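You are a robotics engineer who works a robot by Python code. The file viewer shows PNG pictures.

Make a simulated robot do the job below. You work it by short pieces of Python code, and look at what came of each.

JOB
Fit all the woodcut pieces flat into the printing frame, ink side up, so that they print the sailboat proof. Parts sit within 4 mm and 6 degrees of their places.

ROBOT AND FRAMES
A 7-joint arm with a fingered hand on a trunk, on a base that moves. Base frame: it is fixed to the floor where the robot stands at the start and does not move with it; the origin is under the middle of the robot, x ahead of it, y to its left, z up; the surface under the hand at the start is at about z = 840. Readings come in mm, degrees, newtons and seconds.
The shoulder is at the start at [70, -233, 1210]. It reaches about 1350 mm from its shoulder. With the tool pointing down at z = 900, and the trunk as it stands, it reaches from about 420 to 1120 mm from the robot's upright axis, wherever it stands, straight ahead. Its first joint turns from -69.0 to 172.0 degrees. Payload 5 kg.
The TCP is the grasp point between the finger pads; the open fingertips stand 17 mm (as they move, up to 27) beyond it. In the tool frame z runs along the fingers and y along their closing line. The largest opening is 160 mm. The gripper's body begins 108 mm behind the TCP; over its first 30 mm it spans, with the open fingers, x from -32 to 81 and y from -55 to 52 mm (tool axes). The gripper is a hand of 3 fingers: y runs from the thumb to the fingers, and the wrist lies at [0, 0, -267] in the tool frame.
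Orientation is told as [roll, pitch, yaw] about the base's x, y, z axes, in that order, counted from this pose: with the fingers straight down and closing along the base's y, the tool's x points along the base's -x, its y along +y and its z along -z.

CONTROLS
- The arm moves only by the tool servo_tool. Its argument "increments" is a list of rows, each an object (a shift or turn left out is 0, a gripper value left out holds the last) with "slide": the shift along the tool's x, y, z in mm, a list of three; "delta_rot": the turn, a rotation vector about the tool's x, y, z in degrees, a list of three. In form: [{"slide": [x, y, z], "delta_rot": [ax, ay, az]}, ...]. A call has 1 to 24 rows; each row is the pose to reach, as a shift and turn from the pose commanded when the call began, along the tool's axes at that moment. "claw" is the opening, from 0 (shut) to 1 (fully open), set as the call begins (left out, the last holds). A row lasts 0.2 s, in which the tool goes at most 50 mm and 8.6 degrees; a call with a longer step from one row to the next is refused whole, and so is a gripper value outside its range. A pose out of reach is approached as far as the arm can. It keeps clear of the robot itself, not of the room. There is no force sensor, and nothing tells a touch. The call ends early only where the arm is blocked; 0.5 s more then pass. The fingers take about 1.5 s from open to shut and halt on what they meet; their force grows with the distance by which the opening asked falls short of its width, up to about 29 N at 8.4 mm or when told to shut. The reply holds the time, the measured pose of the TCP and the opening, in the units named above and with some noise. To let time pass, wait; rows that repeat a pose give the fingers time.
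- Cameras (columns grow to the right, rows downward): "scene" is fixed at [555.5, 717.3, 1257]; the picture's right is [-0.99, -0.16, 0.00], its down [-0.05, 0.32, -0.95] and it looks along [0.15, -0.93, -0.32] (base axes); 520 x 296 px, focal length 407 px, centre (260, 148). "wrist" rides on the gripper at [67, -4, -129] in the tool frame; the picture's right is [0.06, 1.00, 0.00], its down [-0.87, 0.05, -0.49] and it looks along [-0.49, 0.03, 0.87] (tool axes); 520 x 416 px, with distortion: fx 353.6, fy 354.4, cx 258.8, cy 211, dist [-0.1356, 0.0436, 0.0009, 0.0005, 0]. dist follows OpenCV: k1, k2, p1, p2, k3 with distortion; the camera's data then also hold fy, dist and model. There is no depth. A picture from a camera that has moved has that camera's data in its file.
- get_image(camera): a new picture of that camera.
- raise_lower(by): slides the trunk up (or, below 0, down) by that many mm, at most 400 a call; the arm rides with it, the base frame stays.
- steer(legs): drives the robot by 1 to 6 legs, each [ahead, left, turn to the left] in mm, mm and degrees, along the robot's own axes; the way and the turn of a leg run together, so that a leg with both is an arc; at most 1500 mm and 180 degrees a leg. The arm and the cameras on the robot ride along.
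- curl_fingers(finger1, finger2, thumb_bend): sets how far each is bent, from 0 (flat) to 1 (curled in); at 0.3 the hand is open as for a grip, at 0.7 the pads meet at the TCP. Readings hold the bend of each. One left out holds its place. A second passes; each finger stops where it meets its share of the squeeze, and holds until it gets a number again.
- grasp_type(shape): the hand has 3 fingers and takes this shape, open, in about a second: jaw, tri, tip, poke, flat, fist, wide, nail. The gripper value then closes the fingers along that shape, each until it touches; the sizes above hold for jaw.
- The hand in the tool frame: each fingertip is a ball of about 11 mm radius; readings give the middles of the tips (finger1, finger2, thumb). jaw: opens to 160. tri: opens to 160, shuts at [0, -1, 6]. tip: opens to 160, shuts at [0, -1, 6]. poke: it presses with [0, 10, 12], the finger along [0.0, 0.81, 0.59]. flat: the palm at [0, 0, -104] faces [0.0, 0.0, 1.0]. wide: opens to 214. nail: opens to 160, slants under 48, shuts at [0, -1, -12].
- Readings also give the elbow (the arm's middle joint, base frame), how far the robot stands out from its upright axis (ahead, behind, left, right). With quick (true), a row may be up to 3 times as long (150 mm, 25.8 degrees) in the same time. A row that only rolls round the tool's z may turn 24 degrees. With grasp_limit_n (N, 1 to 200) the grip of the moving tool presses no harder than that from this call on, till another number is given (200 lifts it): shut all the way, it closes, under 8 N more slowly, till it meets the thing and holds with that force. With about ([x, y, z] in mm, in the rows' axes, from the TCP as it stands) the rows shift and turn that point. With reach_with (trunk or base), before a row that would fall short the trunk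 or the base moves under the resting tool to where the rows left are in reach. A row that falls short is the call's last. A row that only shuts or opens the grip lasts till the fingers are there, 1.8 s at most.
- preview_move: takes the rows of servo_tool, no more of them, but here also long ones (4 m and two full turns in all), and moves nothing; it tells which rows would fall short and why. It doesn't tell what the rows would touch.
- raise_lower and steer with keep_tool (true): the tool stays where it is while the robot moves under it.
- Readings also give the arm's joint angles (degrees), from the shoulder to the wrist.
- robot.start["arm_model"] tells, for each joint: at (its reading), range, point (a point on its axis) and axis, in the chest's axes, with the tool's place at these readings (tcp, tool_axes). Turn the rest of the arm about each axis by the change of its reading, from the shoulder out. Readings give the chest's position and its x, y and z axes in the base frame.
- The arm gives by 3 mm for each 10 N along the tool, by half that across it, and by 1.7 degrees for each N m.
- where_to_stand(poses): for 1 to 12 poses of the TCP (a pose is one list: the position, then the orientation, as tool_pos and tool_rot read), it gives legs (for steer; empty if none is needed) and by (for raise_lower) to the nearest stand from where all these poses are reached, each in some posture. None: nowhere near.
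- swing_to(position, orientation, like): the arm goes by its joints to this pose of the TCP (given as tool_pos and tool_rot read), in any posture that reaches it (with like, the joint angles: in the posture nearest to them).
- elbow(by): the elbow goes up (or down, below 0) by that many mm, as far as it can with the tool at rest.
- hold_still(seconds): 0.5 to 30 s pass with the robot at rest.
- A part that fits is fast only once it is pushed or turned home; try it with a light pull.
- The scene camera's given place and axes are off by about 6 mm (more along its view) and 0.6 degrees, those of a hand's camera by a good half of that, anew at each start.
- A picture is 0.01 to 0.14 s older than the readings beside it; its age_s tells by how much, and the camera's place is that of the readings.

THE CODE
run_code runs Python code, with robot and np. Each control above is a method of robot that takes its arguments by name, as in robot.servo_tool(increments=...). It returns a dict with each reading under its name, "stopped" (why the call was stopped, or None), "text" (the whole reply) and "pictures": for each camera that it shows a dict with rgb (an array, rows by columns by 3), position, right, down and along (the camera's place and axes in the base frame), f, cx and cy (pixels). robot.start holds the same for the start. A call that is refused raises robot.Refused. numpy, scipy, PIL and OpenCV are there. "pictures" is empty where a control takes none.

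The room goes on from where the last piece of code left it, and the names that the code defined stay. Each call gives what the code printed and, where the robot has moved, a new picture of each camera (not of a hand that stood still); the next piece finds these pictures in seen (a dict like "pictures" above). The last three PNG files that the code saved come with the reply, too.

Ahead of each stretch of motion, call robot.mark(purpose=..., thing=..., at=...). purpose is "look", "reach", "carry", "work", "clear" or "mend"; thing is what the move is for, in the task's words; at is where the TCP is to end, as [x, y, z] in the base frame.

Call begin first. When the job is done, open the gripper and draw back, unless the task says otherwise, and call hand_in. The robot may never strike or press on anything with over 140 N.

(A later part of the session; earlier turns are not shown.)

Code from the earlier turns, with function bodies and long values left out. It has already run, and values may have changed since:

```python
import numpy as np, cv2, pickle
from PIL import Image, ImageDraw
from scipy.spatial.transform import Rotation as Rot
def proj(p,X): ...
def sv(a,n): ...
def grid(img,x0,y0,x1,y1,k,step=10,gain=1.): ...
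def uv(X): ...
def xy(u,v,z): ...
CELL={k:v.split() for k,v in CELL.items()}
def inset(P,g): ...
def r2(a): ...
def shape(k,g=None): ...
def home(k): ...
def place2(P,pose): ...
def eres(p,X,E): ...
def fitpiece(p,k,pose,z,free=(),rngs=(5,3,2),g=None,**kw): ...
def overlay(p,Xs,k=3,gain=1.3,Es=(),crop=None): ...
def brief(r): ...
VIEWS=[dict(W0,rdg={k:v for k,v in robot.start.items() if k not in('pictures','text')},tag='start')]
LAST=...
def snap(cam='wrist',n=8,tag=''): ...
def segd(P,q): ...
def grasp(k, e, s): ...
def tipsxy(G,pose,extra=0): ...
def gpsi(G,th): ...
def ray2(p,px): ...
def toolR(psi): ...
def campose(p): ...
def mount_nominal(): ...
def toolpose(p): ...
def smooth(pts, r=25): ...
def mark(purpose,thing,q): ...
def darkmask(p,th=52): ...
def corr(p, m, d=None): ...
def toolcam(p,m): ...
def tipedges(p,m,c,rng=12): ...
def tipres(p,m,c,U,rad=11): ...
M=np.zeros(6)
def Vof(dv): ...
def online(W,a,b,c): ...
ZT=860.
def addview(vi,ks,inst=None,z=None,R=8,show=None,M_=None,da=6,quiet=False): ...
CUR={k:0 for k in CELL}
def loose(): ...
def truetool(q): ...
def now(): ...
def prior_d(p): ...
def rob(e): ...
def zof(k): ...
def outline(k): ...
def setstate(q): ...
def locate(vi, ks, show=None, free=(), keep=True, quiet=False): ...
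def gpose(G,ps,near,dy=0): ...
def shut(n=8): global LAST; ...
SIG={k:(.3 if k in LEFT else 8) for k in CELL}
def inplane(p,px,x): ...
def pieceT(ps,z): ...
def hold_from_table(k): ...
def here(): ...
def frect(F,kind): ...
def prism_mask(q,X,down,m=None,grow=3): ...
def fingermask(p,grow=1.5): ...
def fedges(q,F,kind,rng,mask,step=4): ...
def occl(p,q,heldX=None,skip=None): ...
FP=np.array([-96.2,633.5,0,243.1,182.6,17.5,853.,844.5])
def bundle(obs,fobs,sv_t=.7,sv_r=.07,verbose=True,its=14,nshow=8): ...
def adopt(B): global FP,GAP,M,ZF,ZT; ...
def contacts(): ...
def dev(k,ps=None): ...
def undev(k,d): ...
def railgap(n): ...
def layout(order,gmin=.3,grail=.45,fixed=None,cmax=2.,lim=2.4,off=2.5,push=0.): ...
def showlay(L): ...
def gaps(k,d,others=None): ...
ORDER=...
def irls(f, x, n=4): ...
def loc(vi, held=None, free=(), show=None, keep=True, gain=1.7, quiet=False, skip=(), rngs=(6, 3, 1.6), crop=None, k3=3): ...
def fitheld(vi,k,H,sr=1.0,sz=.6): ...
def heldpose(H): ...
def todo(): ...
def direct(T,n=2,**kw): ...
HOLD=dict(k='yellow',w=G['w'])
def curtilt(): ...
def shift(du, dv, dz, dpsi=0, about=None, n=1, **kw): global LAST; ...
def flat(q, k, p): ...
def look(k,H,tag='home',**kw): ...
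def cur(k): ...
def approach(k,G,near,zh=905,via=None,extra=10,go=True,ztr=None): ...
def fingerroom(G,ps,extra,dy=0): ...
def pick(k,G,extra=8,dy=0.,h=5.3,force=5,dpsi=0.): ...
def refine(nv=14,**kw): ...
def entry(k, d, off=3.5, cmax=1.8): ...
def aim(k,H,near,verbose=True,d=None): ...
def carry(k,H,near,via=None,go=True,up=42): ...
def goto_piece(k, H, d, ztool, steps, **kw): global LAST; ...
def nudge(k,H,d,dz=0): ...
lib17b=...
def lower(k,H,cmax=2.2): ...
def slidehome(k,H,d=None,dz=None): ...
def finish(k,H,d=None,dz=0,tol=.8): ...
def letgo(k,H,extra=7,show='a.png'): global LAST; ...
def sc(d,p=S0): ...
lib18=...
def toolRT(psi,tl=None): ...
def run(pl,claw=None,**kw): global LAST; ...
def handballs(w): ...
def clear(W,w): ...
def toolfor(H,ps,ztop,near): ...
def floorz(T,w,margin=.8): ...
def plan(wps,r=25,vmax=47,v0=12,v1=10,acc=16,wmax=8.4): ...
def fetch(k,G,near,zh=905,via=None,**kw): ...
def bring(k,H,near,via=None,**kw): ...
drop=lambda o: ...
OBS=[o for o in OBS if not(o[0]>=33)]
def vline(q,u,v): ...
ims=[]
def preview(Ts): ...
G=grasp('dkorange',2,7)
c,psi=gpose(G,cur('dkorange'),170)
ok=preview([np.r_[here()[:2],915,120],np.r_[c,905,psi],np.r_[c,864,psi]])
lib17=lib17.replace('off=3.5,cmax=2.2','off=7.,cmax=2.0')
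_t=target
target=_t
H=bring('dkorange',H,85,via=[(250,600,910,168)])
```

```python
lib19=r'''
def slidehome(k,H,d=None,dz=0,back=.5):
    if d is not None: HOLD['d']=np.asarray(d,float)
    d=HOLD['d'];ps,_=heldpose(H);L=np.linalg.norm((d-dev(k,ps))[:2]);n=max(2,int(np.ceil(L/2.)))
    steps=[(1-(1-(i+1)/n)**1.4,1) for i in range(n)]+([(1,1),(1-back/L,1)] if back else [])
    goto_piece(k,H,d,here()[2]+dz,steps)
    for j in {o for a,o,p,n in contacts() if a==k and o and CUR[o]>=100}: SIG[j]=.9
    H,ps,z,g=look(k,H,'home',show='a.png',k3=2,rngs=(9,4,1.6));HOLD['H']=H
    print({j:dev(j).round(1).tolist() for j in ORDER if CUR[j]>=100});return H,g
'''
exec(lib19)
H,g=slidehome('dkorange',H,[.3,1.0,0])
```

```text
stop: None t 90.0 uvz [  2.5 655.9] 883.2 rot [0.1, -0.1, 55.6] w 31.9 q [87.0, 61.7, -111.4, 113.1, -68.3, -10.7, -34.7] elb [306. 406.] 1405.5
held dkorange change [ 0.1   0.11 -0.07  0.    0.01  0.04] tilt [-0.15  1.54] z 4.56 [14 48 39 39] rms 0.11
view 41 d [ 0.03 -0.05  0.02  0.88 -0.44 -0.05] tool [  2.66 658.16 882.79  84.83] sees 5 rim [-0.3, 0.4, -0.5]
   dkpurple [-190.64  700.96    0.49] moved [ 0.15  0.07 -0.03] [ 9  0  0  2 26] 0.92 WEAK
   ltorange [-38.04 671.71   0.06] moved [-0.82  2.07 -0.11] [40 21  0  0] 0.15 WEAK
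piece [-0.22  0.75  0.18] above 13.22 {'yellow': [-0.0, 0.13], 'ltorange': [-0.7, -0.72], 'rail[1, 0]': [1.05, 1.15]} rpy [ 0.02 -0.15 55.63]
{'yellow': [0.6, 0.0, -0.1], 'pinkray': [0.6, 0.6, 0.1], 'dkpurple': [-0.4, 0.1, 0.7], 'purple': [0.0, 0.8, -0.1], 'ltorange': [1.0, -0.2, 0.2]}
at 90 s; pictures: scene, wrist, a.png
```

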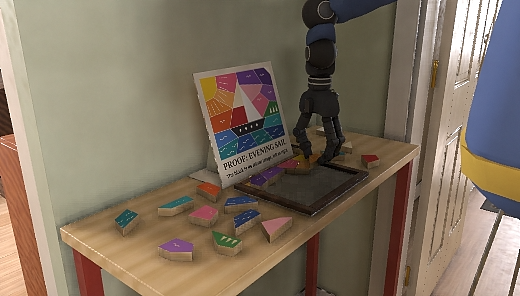

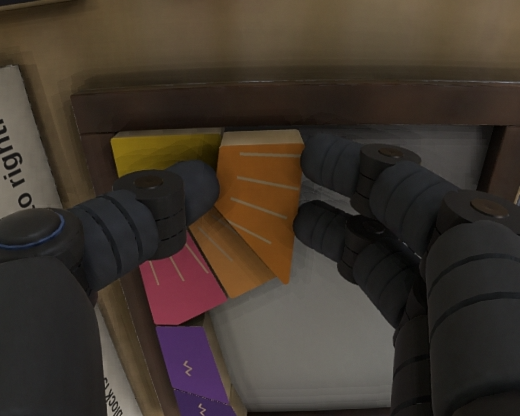

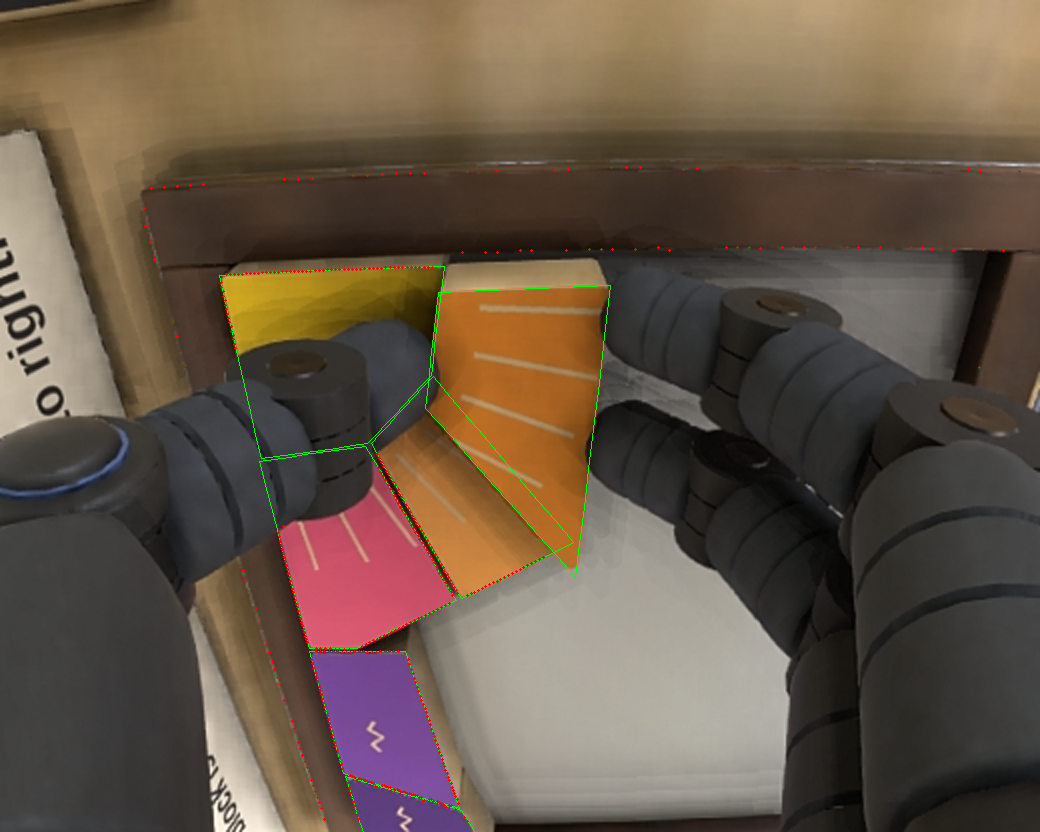

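```python
letgo('dkorange',H,extra=3);print(LAST['grip_width'],LAST['t'])
```

```text
view 42 d [-0.01 -0.01 -0.03  0.62 -0.51  0.49] tool [  2.86 658.03 883.38  84.79] sees 6 rim [-0.1, 0.4, -0.4]
   dkpurple [-190.74  701.04    0.56] moved [0.05 0.15 0.04] [ 9  0  0  2 26] 0.77 WEAK
   ltorange [-38.59 672.19   0.03] moved [-0.56  0.48 -0.04] [41 27 50  0] 0.12 
   dkorange [ -5.96 653.85  -0.93] moved [-0.83 -2.52 -0.98] [23 43 36 35] 0.35 
SET dkorange dev [-1.05 -1.77 -0.8 ] let go at [-0.22  0.75  0.18] level {'tilt': [1.2, 0.3], 'dz': -0.6, 'sd': [1.1, 0.5, 0.5], 'rms': 0.21} {'yellow': [3.28, 2.95], 'ltorange': [1.85, 0.88], 'rail[1, 0]': [2.15, 1.7]}
{'yellow': [0.8, 0.2, -0.0], 'pinkray': [0.6, 0.6, -0.0], 'dkpurple': [-0.4, 0.1, 0.7], 'purple': [-0.1, 0.9, -0.2], 'ltorange': [0.5, 0.3, 0.2], 'dkorange': [-1.1, -1.8, -0.8]}
38.0 91.0
at 91 s; pictures: scene, wrist, a.png
```

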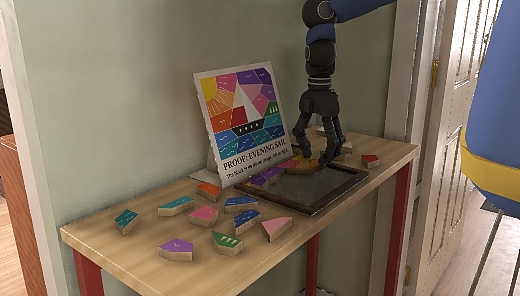

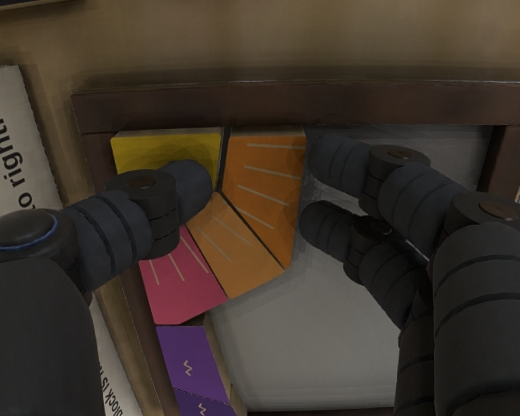

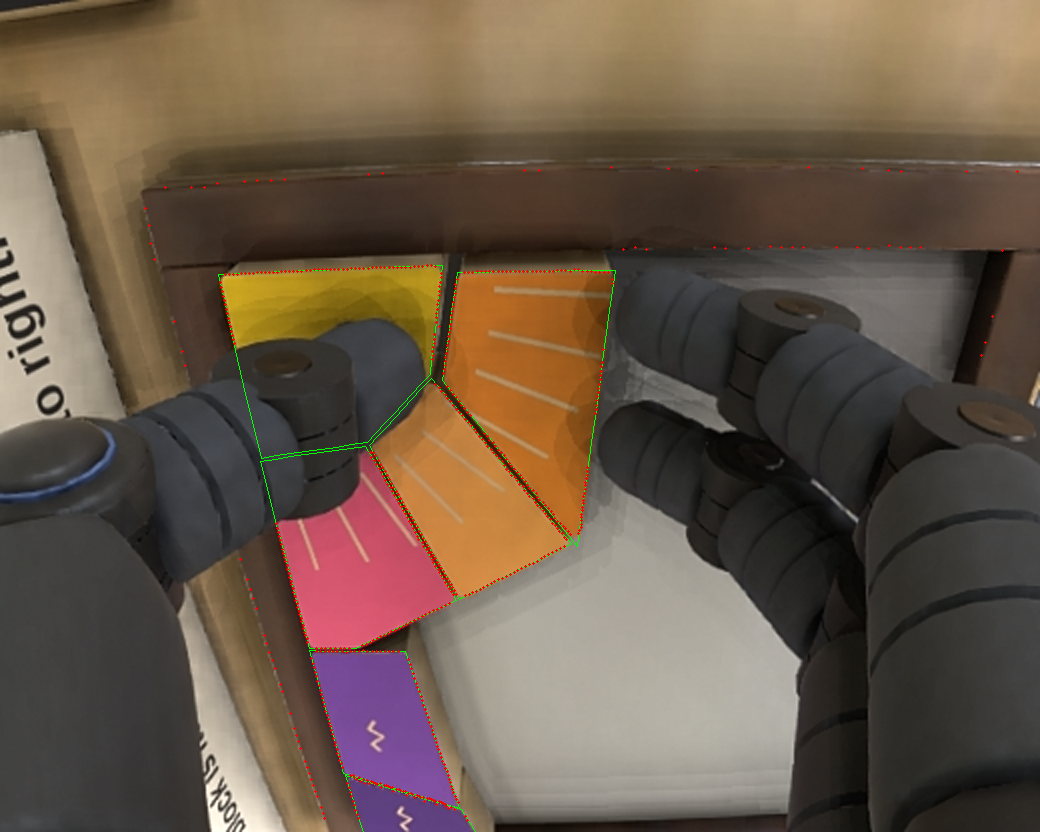

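```python
B=refine(nshow=0 or 1);setstate(corr(VIEWS[-1],M,VIEWS[-1]['d']))
print({j:dev(j).round(1).tolist() for j in ORDER if CUR[j]>=100})
for s in(-11,-10,-9,-8,-7): g=grasp('cream',2,s);print(s,round(g['w'],1),round(g['al']),round(g['m'],1),round(g['vd'],1))
G=grasp('cream',2,-8)
H=fetch('cream',G,122,force=6,extra=8)
```

```text
cost 1528 11756 M [-0.27, -0.13, -0.05, 0.84, 0.69, 2.31] [0.02, 0.03, 0.04, 0.15, 0.44, 0.78] ZT,ZF,g,scale [858.7, 864.67, 0.33, 0.0] [0.9, 0.89, 0.02, 0.02]
frame [-97.03, 632.09, -0.17, 241.6, 182.05, 17.45, 855.92, 846.81] [0.15, 0.16, 0.04, 0.17, 0.16, 0.03, 0.9, 0.92]
{'s1x': 0.13, 'm2y': -0.18, 'c1x': -0.19, 'c2y': 0.24}
 view 42 set dkorange [-0.01, -0.04, -0.09, -0.49, -0.4, 0.32]
{'yellow': [1.2, 0.1, 0.0], 'pinkray': [1.0, 0.7, 0.3], 'dkpurple': [-0.5, 0.5, 0.6], 'purple': [0.1, 0.9, 0.0], 'ltorange': [0.7, 0.0, 0.0], 'dkorange': [-0.7, -1.9, -0.8]}
-11 32.4 0 5.0 0.0
-10 32.4 5 6.0 0.0
-9 32.3 10 7.0 0.0
-8 32.0 15 8.0 0.0
-7 31.7 21 9.0 0.0
to cream [191.18 664.8  905.   120.68] 8 rows {'card': 62.8, 'back': 171.3, 'right': 133.7}
stop: None t 93.0 uvz [191.6 664.2] 904.6 rot [0.0, 0.2, 91.4] w 41.8 q [90.8, 73.6, -112.4, 102.5, -68.8, -4.9, -92.0] elb [359. 304.] 1426.2
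view 43 d [ 0.04  0.    0.02 -0.49  0.15  1.03] tool [192.34 665.03 905.87 120.63] sees 9 rim [0.3, 0.0, 0.1, 0.2]
   cream [200.94 664.12 268.92] moved [ 0.18 -0.22  0.03] [56 30 63] 0.08 
room [(75.7, 'teal'), (51.2, 'teal'), (47.9, 'teal')] [200.94 664.12 268.92]
down [191.57 664.23 864.   120.7 ] {'card': 108.9, 'back': 174.6, 'right': 132.7}
stop: None t 94.3 uvz [191.3 661.5] 864.2 rot [0.2, 0.3, 91.4] w 40.5 q [90.6, 72.0, -116.9, 101.0, -64.2, -5.2, -92.2] elb [351. 318.] 1419.3
stop: None t 95.4 uvz [191.3 661.4] 864.3 rot [0.1, 0.3, 91.4] w 29.8 q [90.6, 72.0, -116.9, 101.0, -64.2, -5.2, -92.2] elb [356. 315.] 1419.0
[[14.6, 23.9, 5.9], [-15.5, 24.5, 6.4], [0.2, -27.0, 4.0]]
view 44 d [ 0.05  0.01 -0.01  0.24 -0.75  0.51] tool [191.88 663.65 863.91 120.65] sees 7 rim [-0.1, -0.1]
   cream [200.51 664.53 269.32] moved [-0.43  0.41  0.4 ] [64 36 37] 0.13 
held cream change [-0.05 -0.28 -0.02  0.07  0.03 -0.09] tilt [0.45 0.03] z 5.15 [68 37 51] rms 0.12
at 95 s; pictures: scene, wrist, a.png, b.png
```

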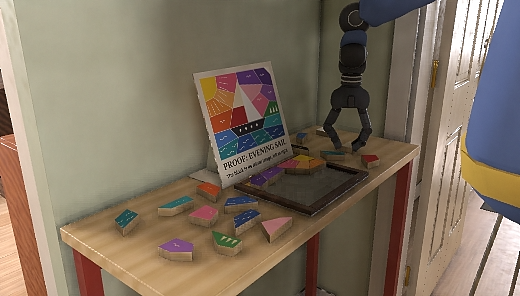

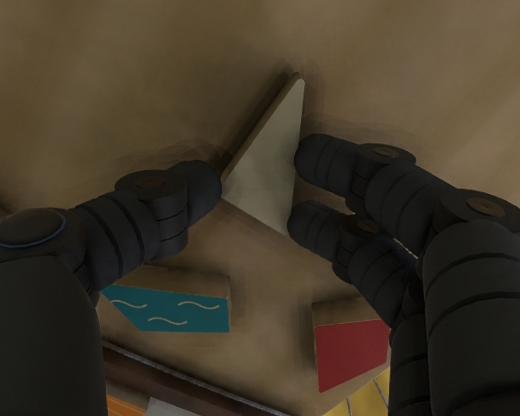

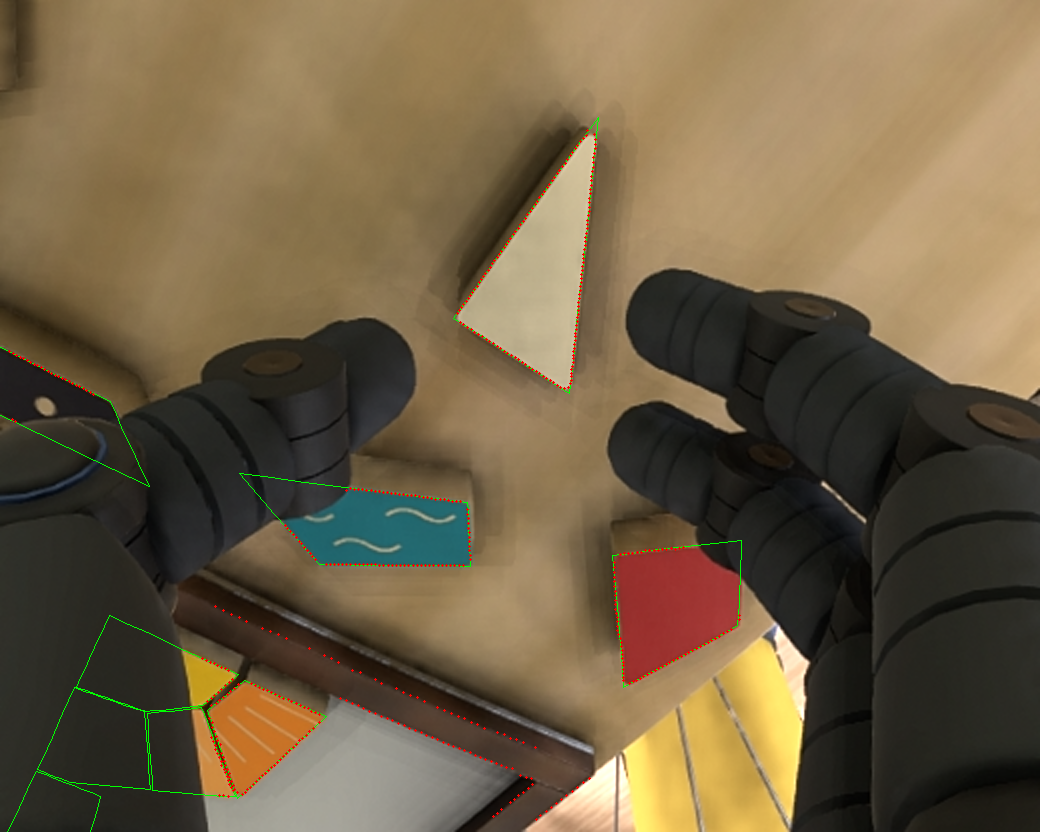

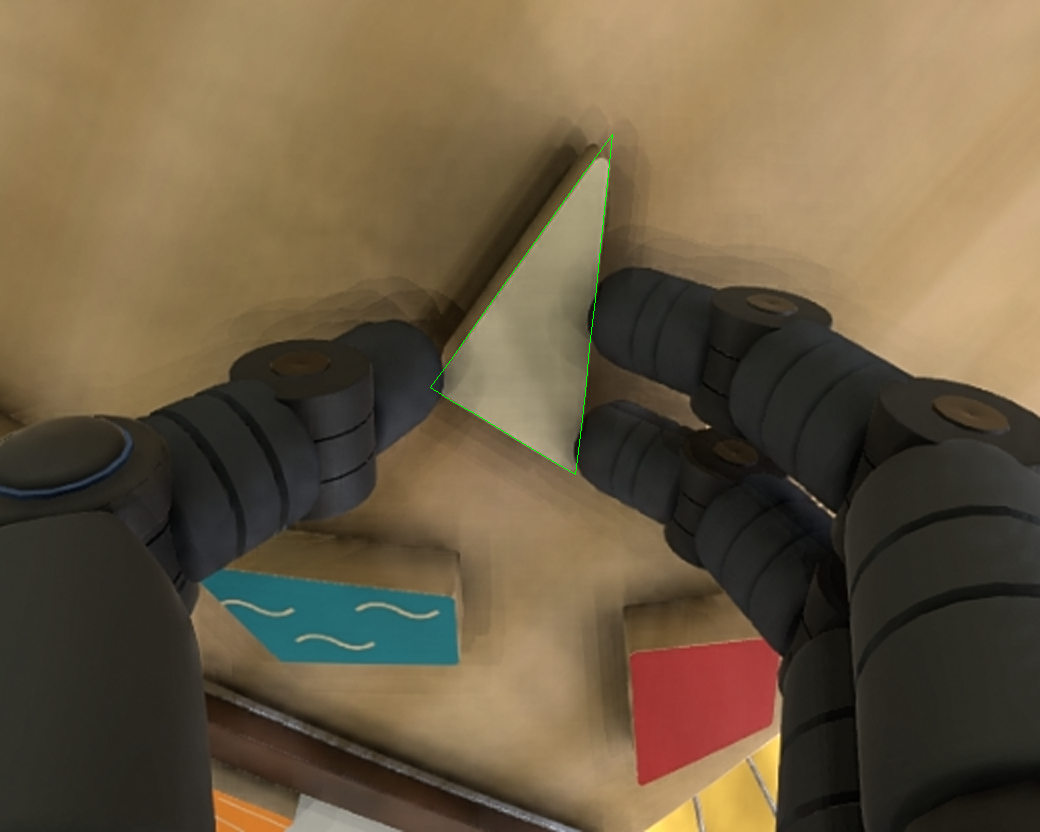

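```python
H=bring('cream',H,212)
```

```text
aim cream final [ 1.46  1.34 -0.  ] entry [ 1.44 -3.65 -0.  ] room 2.0 drop 14.1 z 884.0
carry [-76.66 652.79 893.82 211.15] 15 rows {'card': 77.8, 'back': 158.9, 'right': 132.9} at place {'card': 76.1, 'back': 172.0, 'right': 408.6}
stop: None t 98.9 uvz [-77.6 652.2] 894.8 rot [-0.3, -0.2, -178.4] w 28.8 q [92.5, 53.9, -117.9, 116.9, -66.1, -10.2, -149.9] elb [262. 468.] 1432.7
held cream change [ 0.02 -0.22 -0.14  0.15  0.52  0.05] tilt [0.67 0.05] z 5.2 [64 34 46] rms 0.2
view 45 d [-0.03 -0.05  0.   -0.21 -0.12 -0.71] tool [-77.21 653.04 894.   210.87] sees 7 rim [0.1, 0.2, 0.1, -0.2, 0.0]
piece [ 1.27 -3.1  -0.13] above 24.1 {'purple': [1.95, 1.92], 'pinkray': [2.45, 2.35], 'ltorange': [1.95, 1.84]} rpy [  -0.24   -0.05 -178.33]
aim cream final [ 1.46  1.34 -0.  ] entry [ 1.42 -3.61 -0.  ] room 2.0 drop 14.1 z 884.0
stop: None t 100.1 uvz [-78.  650.6] 883.3 rot [-0.3, -0.1, -177.8] w 28.8 q [91.6, 53.7, -118.0, 116.3, -65.4, -10.7, -150.9] elb [261. 468.] 1429.6
held cream change [-0.47 -0.28 -0.13  0.06  0.08 -0.16] tilt [ 0.95 -0.42] z 5.04 [68 35 45] rms 0.14
view 46 d [-0.02 -0.04 -0.    0.13 -0.35  0.28] tool [-77.3  652.75 883.95 211.39] sees 7 rim [0.1, 0.3, 0.0, -0.2, 0.2]
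piece [ 1.22 -3.3   0.52] above 14.2 {'purple': [1.48, 1.6], 'pinkray': [2.63, 2.92], 'ltorange': [1.75, 2.04]} rpy [  -0.3    -0.05 -177.81]
   z over plan -0.02
at 100 s; pictures: scene, wrist, a.png
```

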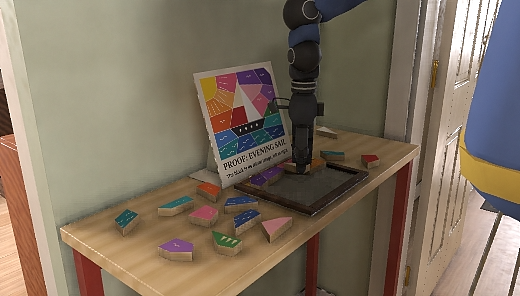

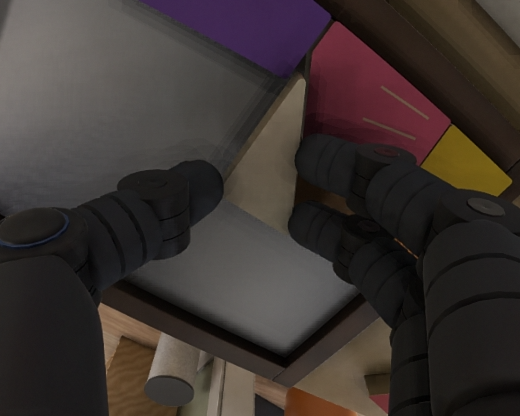

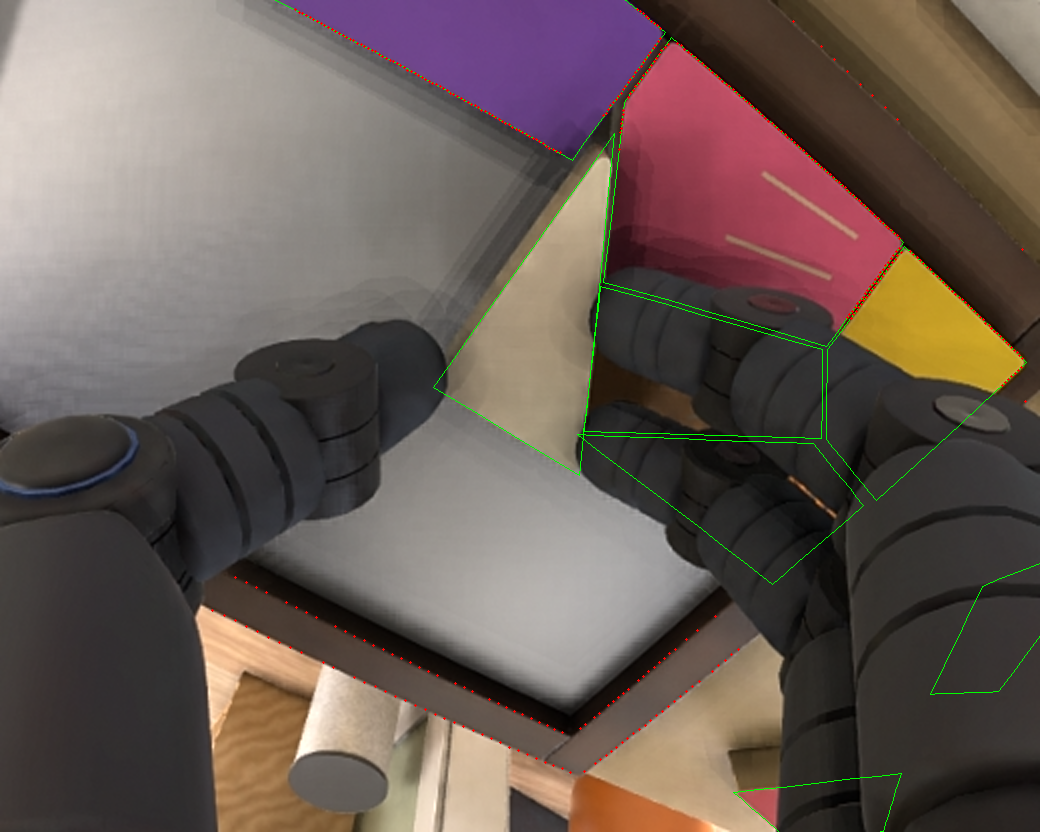

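```python
H,g=slidehome('cream',H,[.55,-.1,0],back=0)
ps,z=heldpose(H)
if abs(dev('cream',ps)-HOLD['d']).max()<1: letgo('cream',H,extra=6)
```

```text
stop: None t 100.9 uvz [-78.3 655.2] 885.3 rot [-0.4, 0.0, -178.3] w 28.8 q [91.5, 53.5, -117.8, 116.0, -65.4, -10.4, -150.5] elb [256. 469.] 1430.4
held cream change [ 0.08  0.01  0.14  0.03 -0.03 -0.  ] tilt [ 0.94 -0.34] z 5.04 [69 34 46] rms 0.15
view 47 d [-0.02 -0.03 -0.01 -0.26  0.82 -0.77] tool [-78.5  655.57 884.   210.92] sees 7 rim [0.1, 0.3, 0.0, -0.1, 0.0]
piece [ 0.01 -0.49 -0.09] above 14.25 {'purple': [0.73, 0.7], 'pinkray': [2.11, 2.01], 'ltorange': [1.63, 1.55]} rpy [  -0.42   -0.04 -178.28]
{'yellow': [1.1, 0.4, 0.1], 'pinkray': [0.9, 0.8, 0.1], 'dkpurple': [-0.5, 0.5, 0.6], 'purple': [0.0, 0.7, 0.0], 'ltorange': [0.6, 0.2, 0.0], 'dkorange': [-0.8, -1.7, -0.8]}
view 48 d [-0.01 -0.03 -0.02 -0.26  0.82 -0.82] tool [-78.48 655.53 884.11 210.92] sees 8 rim [0.1, 0.3, 0.0, -0.2, 0.1]
   cream [-76.03 660.31   1.01] moved [ 2.97 -4.25  1.27] [63 35 70] 0.15 
SET cream dev [ 2.99 -4.74  1.17] let go at [ 0.01 -0.49 -0.09] level {'tilt': [1.5, -0.3], 'dz': 0.3, 'sd': [2.3, 0.9, 1.1], 'rms': 0.12} {'purple': [2.86, 3.12], 'pinkray': [1.95, 2.63], 'ltorange': [0.84, 1.62]}
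{'yellow': [1.0, 0.5, 0.1], 'pinkray': [0.9, 0.8, 0.1], 'dkpurple': [-0.5, 0.5, 0.6], 'purple': [-0.0, 0.7, 0.0], 'ltorange': [0.9, 0.2, -0.1], 'dkorange': [-0.8, -1.7, -0.8], 'cream': [3.0, -4.7, 1.2]}
at 102 s; pictures: scene, wrist, a.png
```

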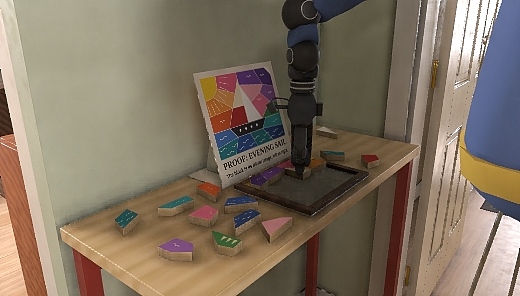

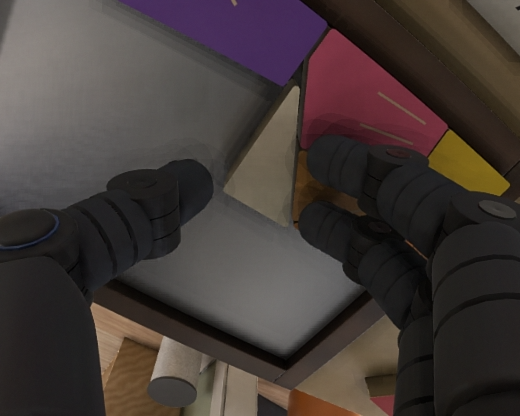

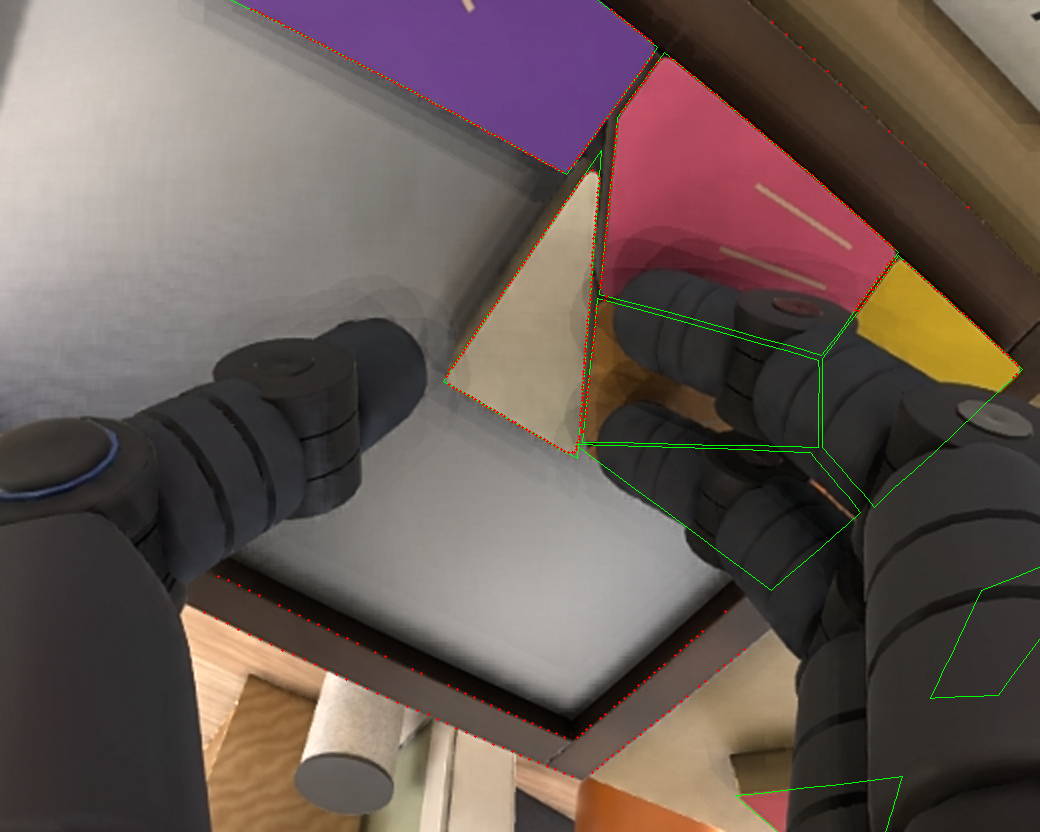

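```python
lib20=r'''
def pdist(A,B):
    # distance of two convex outlines, below 0 where they overlap
    def sep(A,B):
        D=np.roll(A,-1,0)-A;N=np.c_[D[:,1],-D[:,0]];N/=np.linalg.norm(N,axis=1)[:,None];return ((B[None]-A[:,None])*N[:,None]).sum(-1).min(1).max()
    s=max(sep(A,B),sep(B,A))
    if s<=0: return s
    def vd(A,B):
        D=np.roll(A,-1,0)-A;E=B[:,None]-A[None];t=np.clip((E*D).sum(-1)/(D*D).sum(-1),0,1);return np.linalg.norm(E-t[...,None]*D,axis=-1).min()
    return min(vd(A,B),vd(B,A))
RC=.8
def core(k): return inset(shape(k),RC)
def rooms(k,d,cs=None,near=6):
    cs=cs or {j:place2(core(j),np.r_[home(j)+dev(j)[:2],dev(j)[2]]) for j in CELL if CUR[j]>=100 and j!=k}
    P=place2(cs.get('_own',core(k)),np.r_[cs.get('_home',home(k))+d[:2],d[2]]);o={j:pdist(P,Q)-2*RC for j,Q in cs.items() if j[0]!='_'}
    o.update(left=P[:,0].min()+FP[3]/2-RC,right=FP[3]/2-P[:,0].max()-RC,front=P[:,1].min()+FP[4]/2-RC,back=FP[4]/2-P[:,1].max()-RC)
    return {j:round(float(v),2) for j,v in o.items() if v<near}
def entry(k,d,cmax=2.0,off=9):
    cs={j:place2(core(j),np.r_[home(j)+dev(j)[:2],dev(j)[2]]) for j in CELL if CUR[j]>=100 and j!=k};P=place2(core(k),np.r_[home(k),0])
    cs={j:Q for j,Q in cs.items() if pdist(P,Q)<off*1.5+5};cs['_own']=core(k);cs['_home']=home(k)
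    def sc(o): c=min(rooms(k,d+o,cs,99).values());return min(c,cmax)-.03*np.hypot(o[0],o[1])-.25*abs(o[2]),c
    best=max(([a,b,0] for a in np.arange(-off,off+.1,1.5) for b in np.arange(-off,off+.1,1.5)),key=lambda o:sc(np.array(o))[0]);best=np.array(best)
    for st in(.75,.35,.15):
        for it in range(4):
            nb=max((best+[a*st,b*st,c*st*.6] for a in(0,-1,1) for b in(0,-1,1) for c in(0,-1,1)),key=lambda o:sc(o)[0])
            if np.allclose(nb,best): break
            best=nb
    return d+best,sc(best)[1]
def gaps(k,d,others=None): return rooms(k,d)
def options(k,ss=(-4,-2,0,2,4),extra=7):
    print(k,cur(k))
    for e in range(len(CELL[k])):
        for s in ss:
            g=grasp(k,e,s)
            if g['m']>2.5 and abs(g['al'])<35:
                c,psi=gpose(g,cur(k),90);print(f"  e{e} s{s} w{g['w']:.1f} al{g['al']:.0f} m{g['m']:.0f} vd{g['vd']:.0f} pick {psi:.0f} place {gpsi(g,0):.0f}",[a for a in fingerroom(g,cur(k),extra) if a[0]<6] if len(loose())>1 else [],{a:b for a,b in clear(np.r_[c,ZT+5,psi],g['w']+extra).items() if b<12})
'''
open('lib20.py','w').write(lib20);exec(lib20)
for k in('ltpink','ltpurple','redorange'): options(k)
```

```text
ltpink [-325.9   549.66  176.94]
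  e0 s-4 w39.2 al29 m22 vd0 pick 94 place -83 [(-4.3, 'navy')] {}
  e0 s-2 w38.0 al29 m24 vd3 pick 94 place -83 [(-3.3, 'navy')] {}
  e0 s0 w36.9 al29 m26 vd5 pick 94 place -83 [(-2.3, 'navy')] {}
  e0 s2 w35.8 al29 m26 vd7 pick 94 place -83 [(-1.3, 'navy')] {}
  e0 s4 w34.7 al29 m24 vd10 pick 94 place -83 [(-0.3, 'navy')] {}
  e2 s-4 w34.0 al-29 m3 vd31 pick 244 place 67 [(0.6, 'navy')] {}
  e2 s-2 w35.2 al-29 m5 vd29 pick 244 place 67 [(-0.3, 'navy')] {}
  e2 s0 w36.3 al-29 m7 vd27 pick 244 place 67 [(-1.1, 'navy')] {}
  e2 s2 w37.4 al-29 m5 vd24 pick 244 place 67 [(-2.0, 'navy')] {}
  e2 s4 w38.6 al-29 m3 vd22 pick 244 place 67 [(-2.8, 'navy')] {}
ltpurple [-494.85  638.15  264.47]
  e0 s-2 w39.5 al-7 m4 vd0 pick 189 place -76 [] {}
  e0 s0 w39.6 al3 m5 vd0 pick 189 place -76 [] {}
  e0 s2 w39.5 al3 m3 vd2 pick 189 place -76 [] {}
redorange [-287.4   768.82   86.8 ]
  e0 s-4 w37.6 al-4 m12 vd19 pick -8 place -94 [] {'card': -6.0}
  e0 s-2 w37.8 al-4 m14 vd17 pick -8 place -94 [] {'card': -4.5}
  e0 s0 w38.0 al-4 m16 vd15 pick -8 place -94 [] {'card': -2.8}
  e0 s2 w38.1 al-4 m18 vd13 pick -8 place -94 [] {'card': -1.1}
  e0 s4 w38.3 al-4 m20 vd11 pick -8 place -94 [] {'card': 0.7}
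  e2 s2 w37.8 al4 m4 vd31 pick 177 place 90 [] {'card': -13.0}
  e2 s4 w37.6 al4 m6 vd29 pick 177 place 90 [] {'card': -13.4}
at 102 s; pictures: none, as the robot has not moved
```

```python
_plan=plan
def plan(wps,**kw):
    kw.setdefault('wmax',WMAX);return _plan(wps,**kw)
WMAX=14.
def fetch(k,G,near,zh=905,via=None,minroom=0,**kw):
    p0=cur(k).copy();approach(k,G,near,zh=zh,via=via);d=cur(k)-p0
    room=fingerroom(G,cur(k),kw.get('extra',8),kw.get('dy',0)) if len(loose())>1 else [(9,'')]
    if SIG[k]>.7 or not any(o[0]==len(VIEWS)-1 and o[1]==k for o in OBS) or abs(d[:2]).max()>6 or min(r[0] for r in room)<minroom: print('NOT PICKED',d,room);return None
    return pick(k,G,**kw)
G=grasp('ltpink',0,2);print(fingerroom(G,cur('ltpink'),7,1.2))
try: H=fetch('ltpink',G,94,force=6,extra=7,dy=1.0,minroom=-1)
except robot.Refused as e: print('refused',e)
```

```text
[(65.0, 'navy'), (67.1, 'navy'), (-0.1, 'navy')]
to ltpink [-324.14  553.42  905.     93.65] 12 rows {'card': 79.6, 'back': 174.1, 'right': 409.3}
refused row 3 steps farther than a row can; nothing moved
at 102 s; pictures: scene, wrist
```

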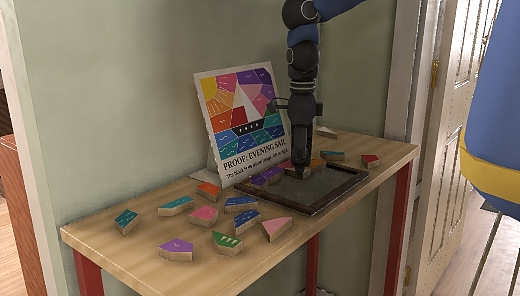

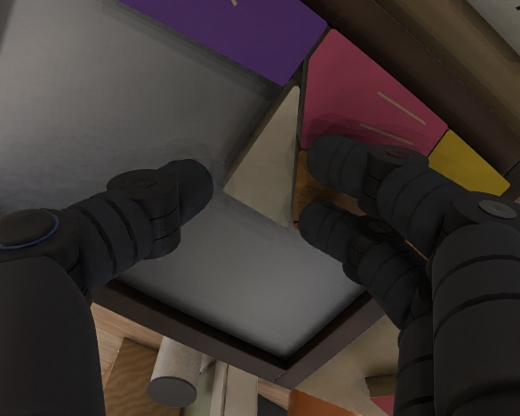

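```python
WMAX=8.4
H=fetch('ltpink',G,94,force=6,extra=7,dy=1.0,minroom=-1)
```

```text
to ltpink [-324.14  553.42  905.     93.65] 18 rows {'card': 79.6, 'back': 174.1, 'right': 409.3}
stop: None t 106.6 uvz [-324.3  552.8] 904.2 rot [0.1, 0.2, 64.6] w 45.3 q [89.7, 28.2, -115.6, 126.9, -69.6, -15.6, 2.7] elb [ 62. 617.] 1420.8
view 49 d [-0.03 -0.04 -0.03  0.06  0.72  0.15] tool [-323.92  553.71  903.58   93.78] sees 6 rim []
   ltpink [-325.7   549.28  176.97] moved [ 0.2  -0.38  0.03] [73 22 37 40] 0.1 
room [(64.5, 'navy'), (66.5, 'navy'), (-1.6, 'navy')] [-325.7   549.28  176.97]
down [-323.85  551.65  864.     93.69] {'card': 172.1, 'back': 279.9, 'right': 637.3}
stop: None t 107.9 uvz [-324.1  550.2] 864.1 rot [-0.3, 0.0, 64.1] w 43.8 q [86.2, 28.0, -116.8, 124.5, -67.8, -19.1, 0.8] elb [ 62. 618.] 1388.4
stop: None t 109.0 uvz [-324.1  550.3] 864.5 rot [-0.4, 0.0, 64.1] w 30.4 q [86.2, 28.1, -116.8, 124.6, -67.8, -19.2, 0.8] elb [ 62. 618.] 1388.4
[[15.2, 24.9, 5.9], [-15.1, 26.9, 6.6], [-0.3, -26.9, 5.1]]
view 50 d [ 0.01 -0.02 -0.01 -0.37 -0.01  0.49] tool [-323.69  551.33  864.19   93.33] sees 4 rim []
   ltpink [-326.96  548.77  181.74] moved [-1.26 -0.51  4.77] [37 28 23 49] 0.15 
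held ltpink change [ 0.2  -0.19  0.03  0.03  0.02  0.01] tilt [ 0.2  -0.15] z 5.48 [45 28 31 49] rms 0.15
at 109 s; pictures: scene, wrist, a.png, b.png
```

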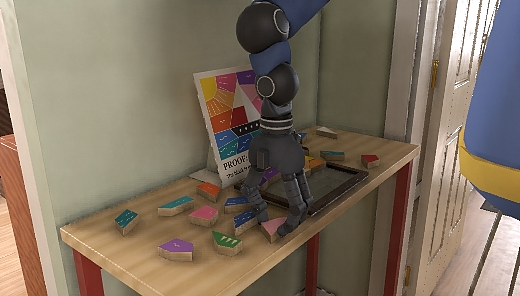

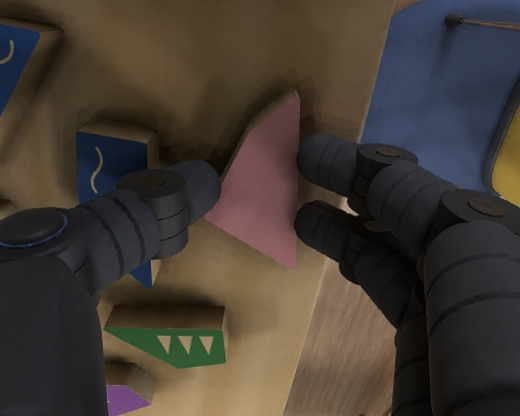

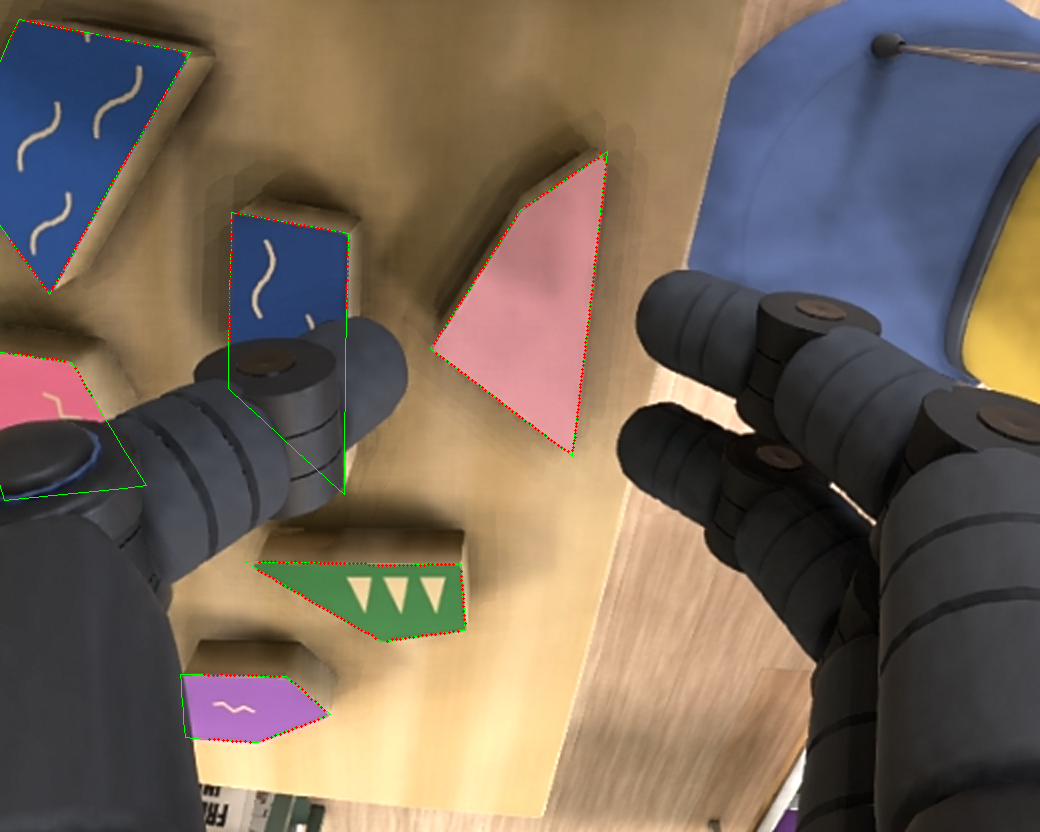

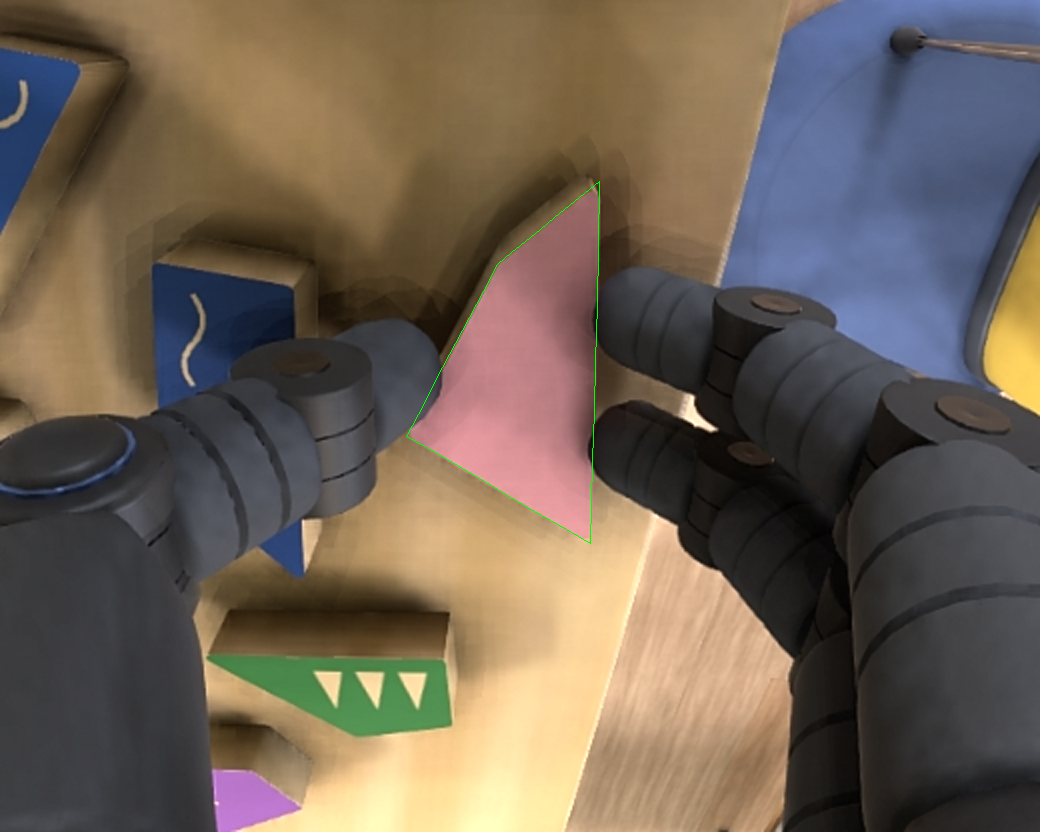

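```python
HOLD['w']=34.
H=bring('ltpink',H,-88)
```

```text
aim ltpink final [ 0.73  1.48 -0.  ] entry [ 0.73 -0.62  0.  ] room 2.08 drop 13.8 z 884.0
carry [-134.14  669.83  894.15  -88.55] 26 rows {'card': 55.5, 'back': 166.6, 'right': 497.1} at place {'card': 49.1, 'back': 163.2, 'right': 497.1}
stop: None t 115.1 uvz [-134.9  668.2] 894.1 rot [-0.3, -0.2, -117.5] w 29.8 q [85.5, 49.0, -107.9, 115.0, -72.2, -11.7, 153.5] elb [227. 503.] 1392.3
held ltpink change [ 7.33 -7.34  1.12  4.29 -0.62 -2.25] tilt [7.43 7.22] z 3.23 [63 29 24 51] rms 0.17
view 51 d [-0.03 -0.04  0.03 -0.36 -0.22 -0.31] tool [-134.93  670.35  892.74  -88.24] sees 8 rim [0.3, 0.4, 0.1, -0.3]
piece [-2.9  -2.25 -0.29] above 24.83 {'purple': 3.07, 'dkpurple': 2.84} rpy [  -0.2    -0.13 -117.44]
SLIPPED
at 115 s; pictures: scene, wrist, a.png
```

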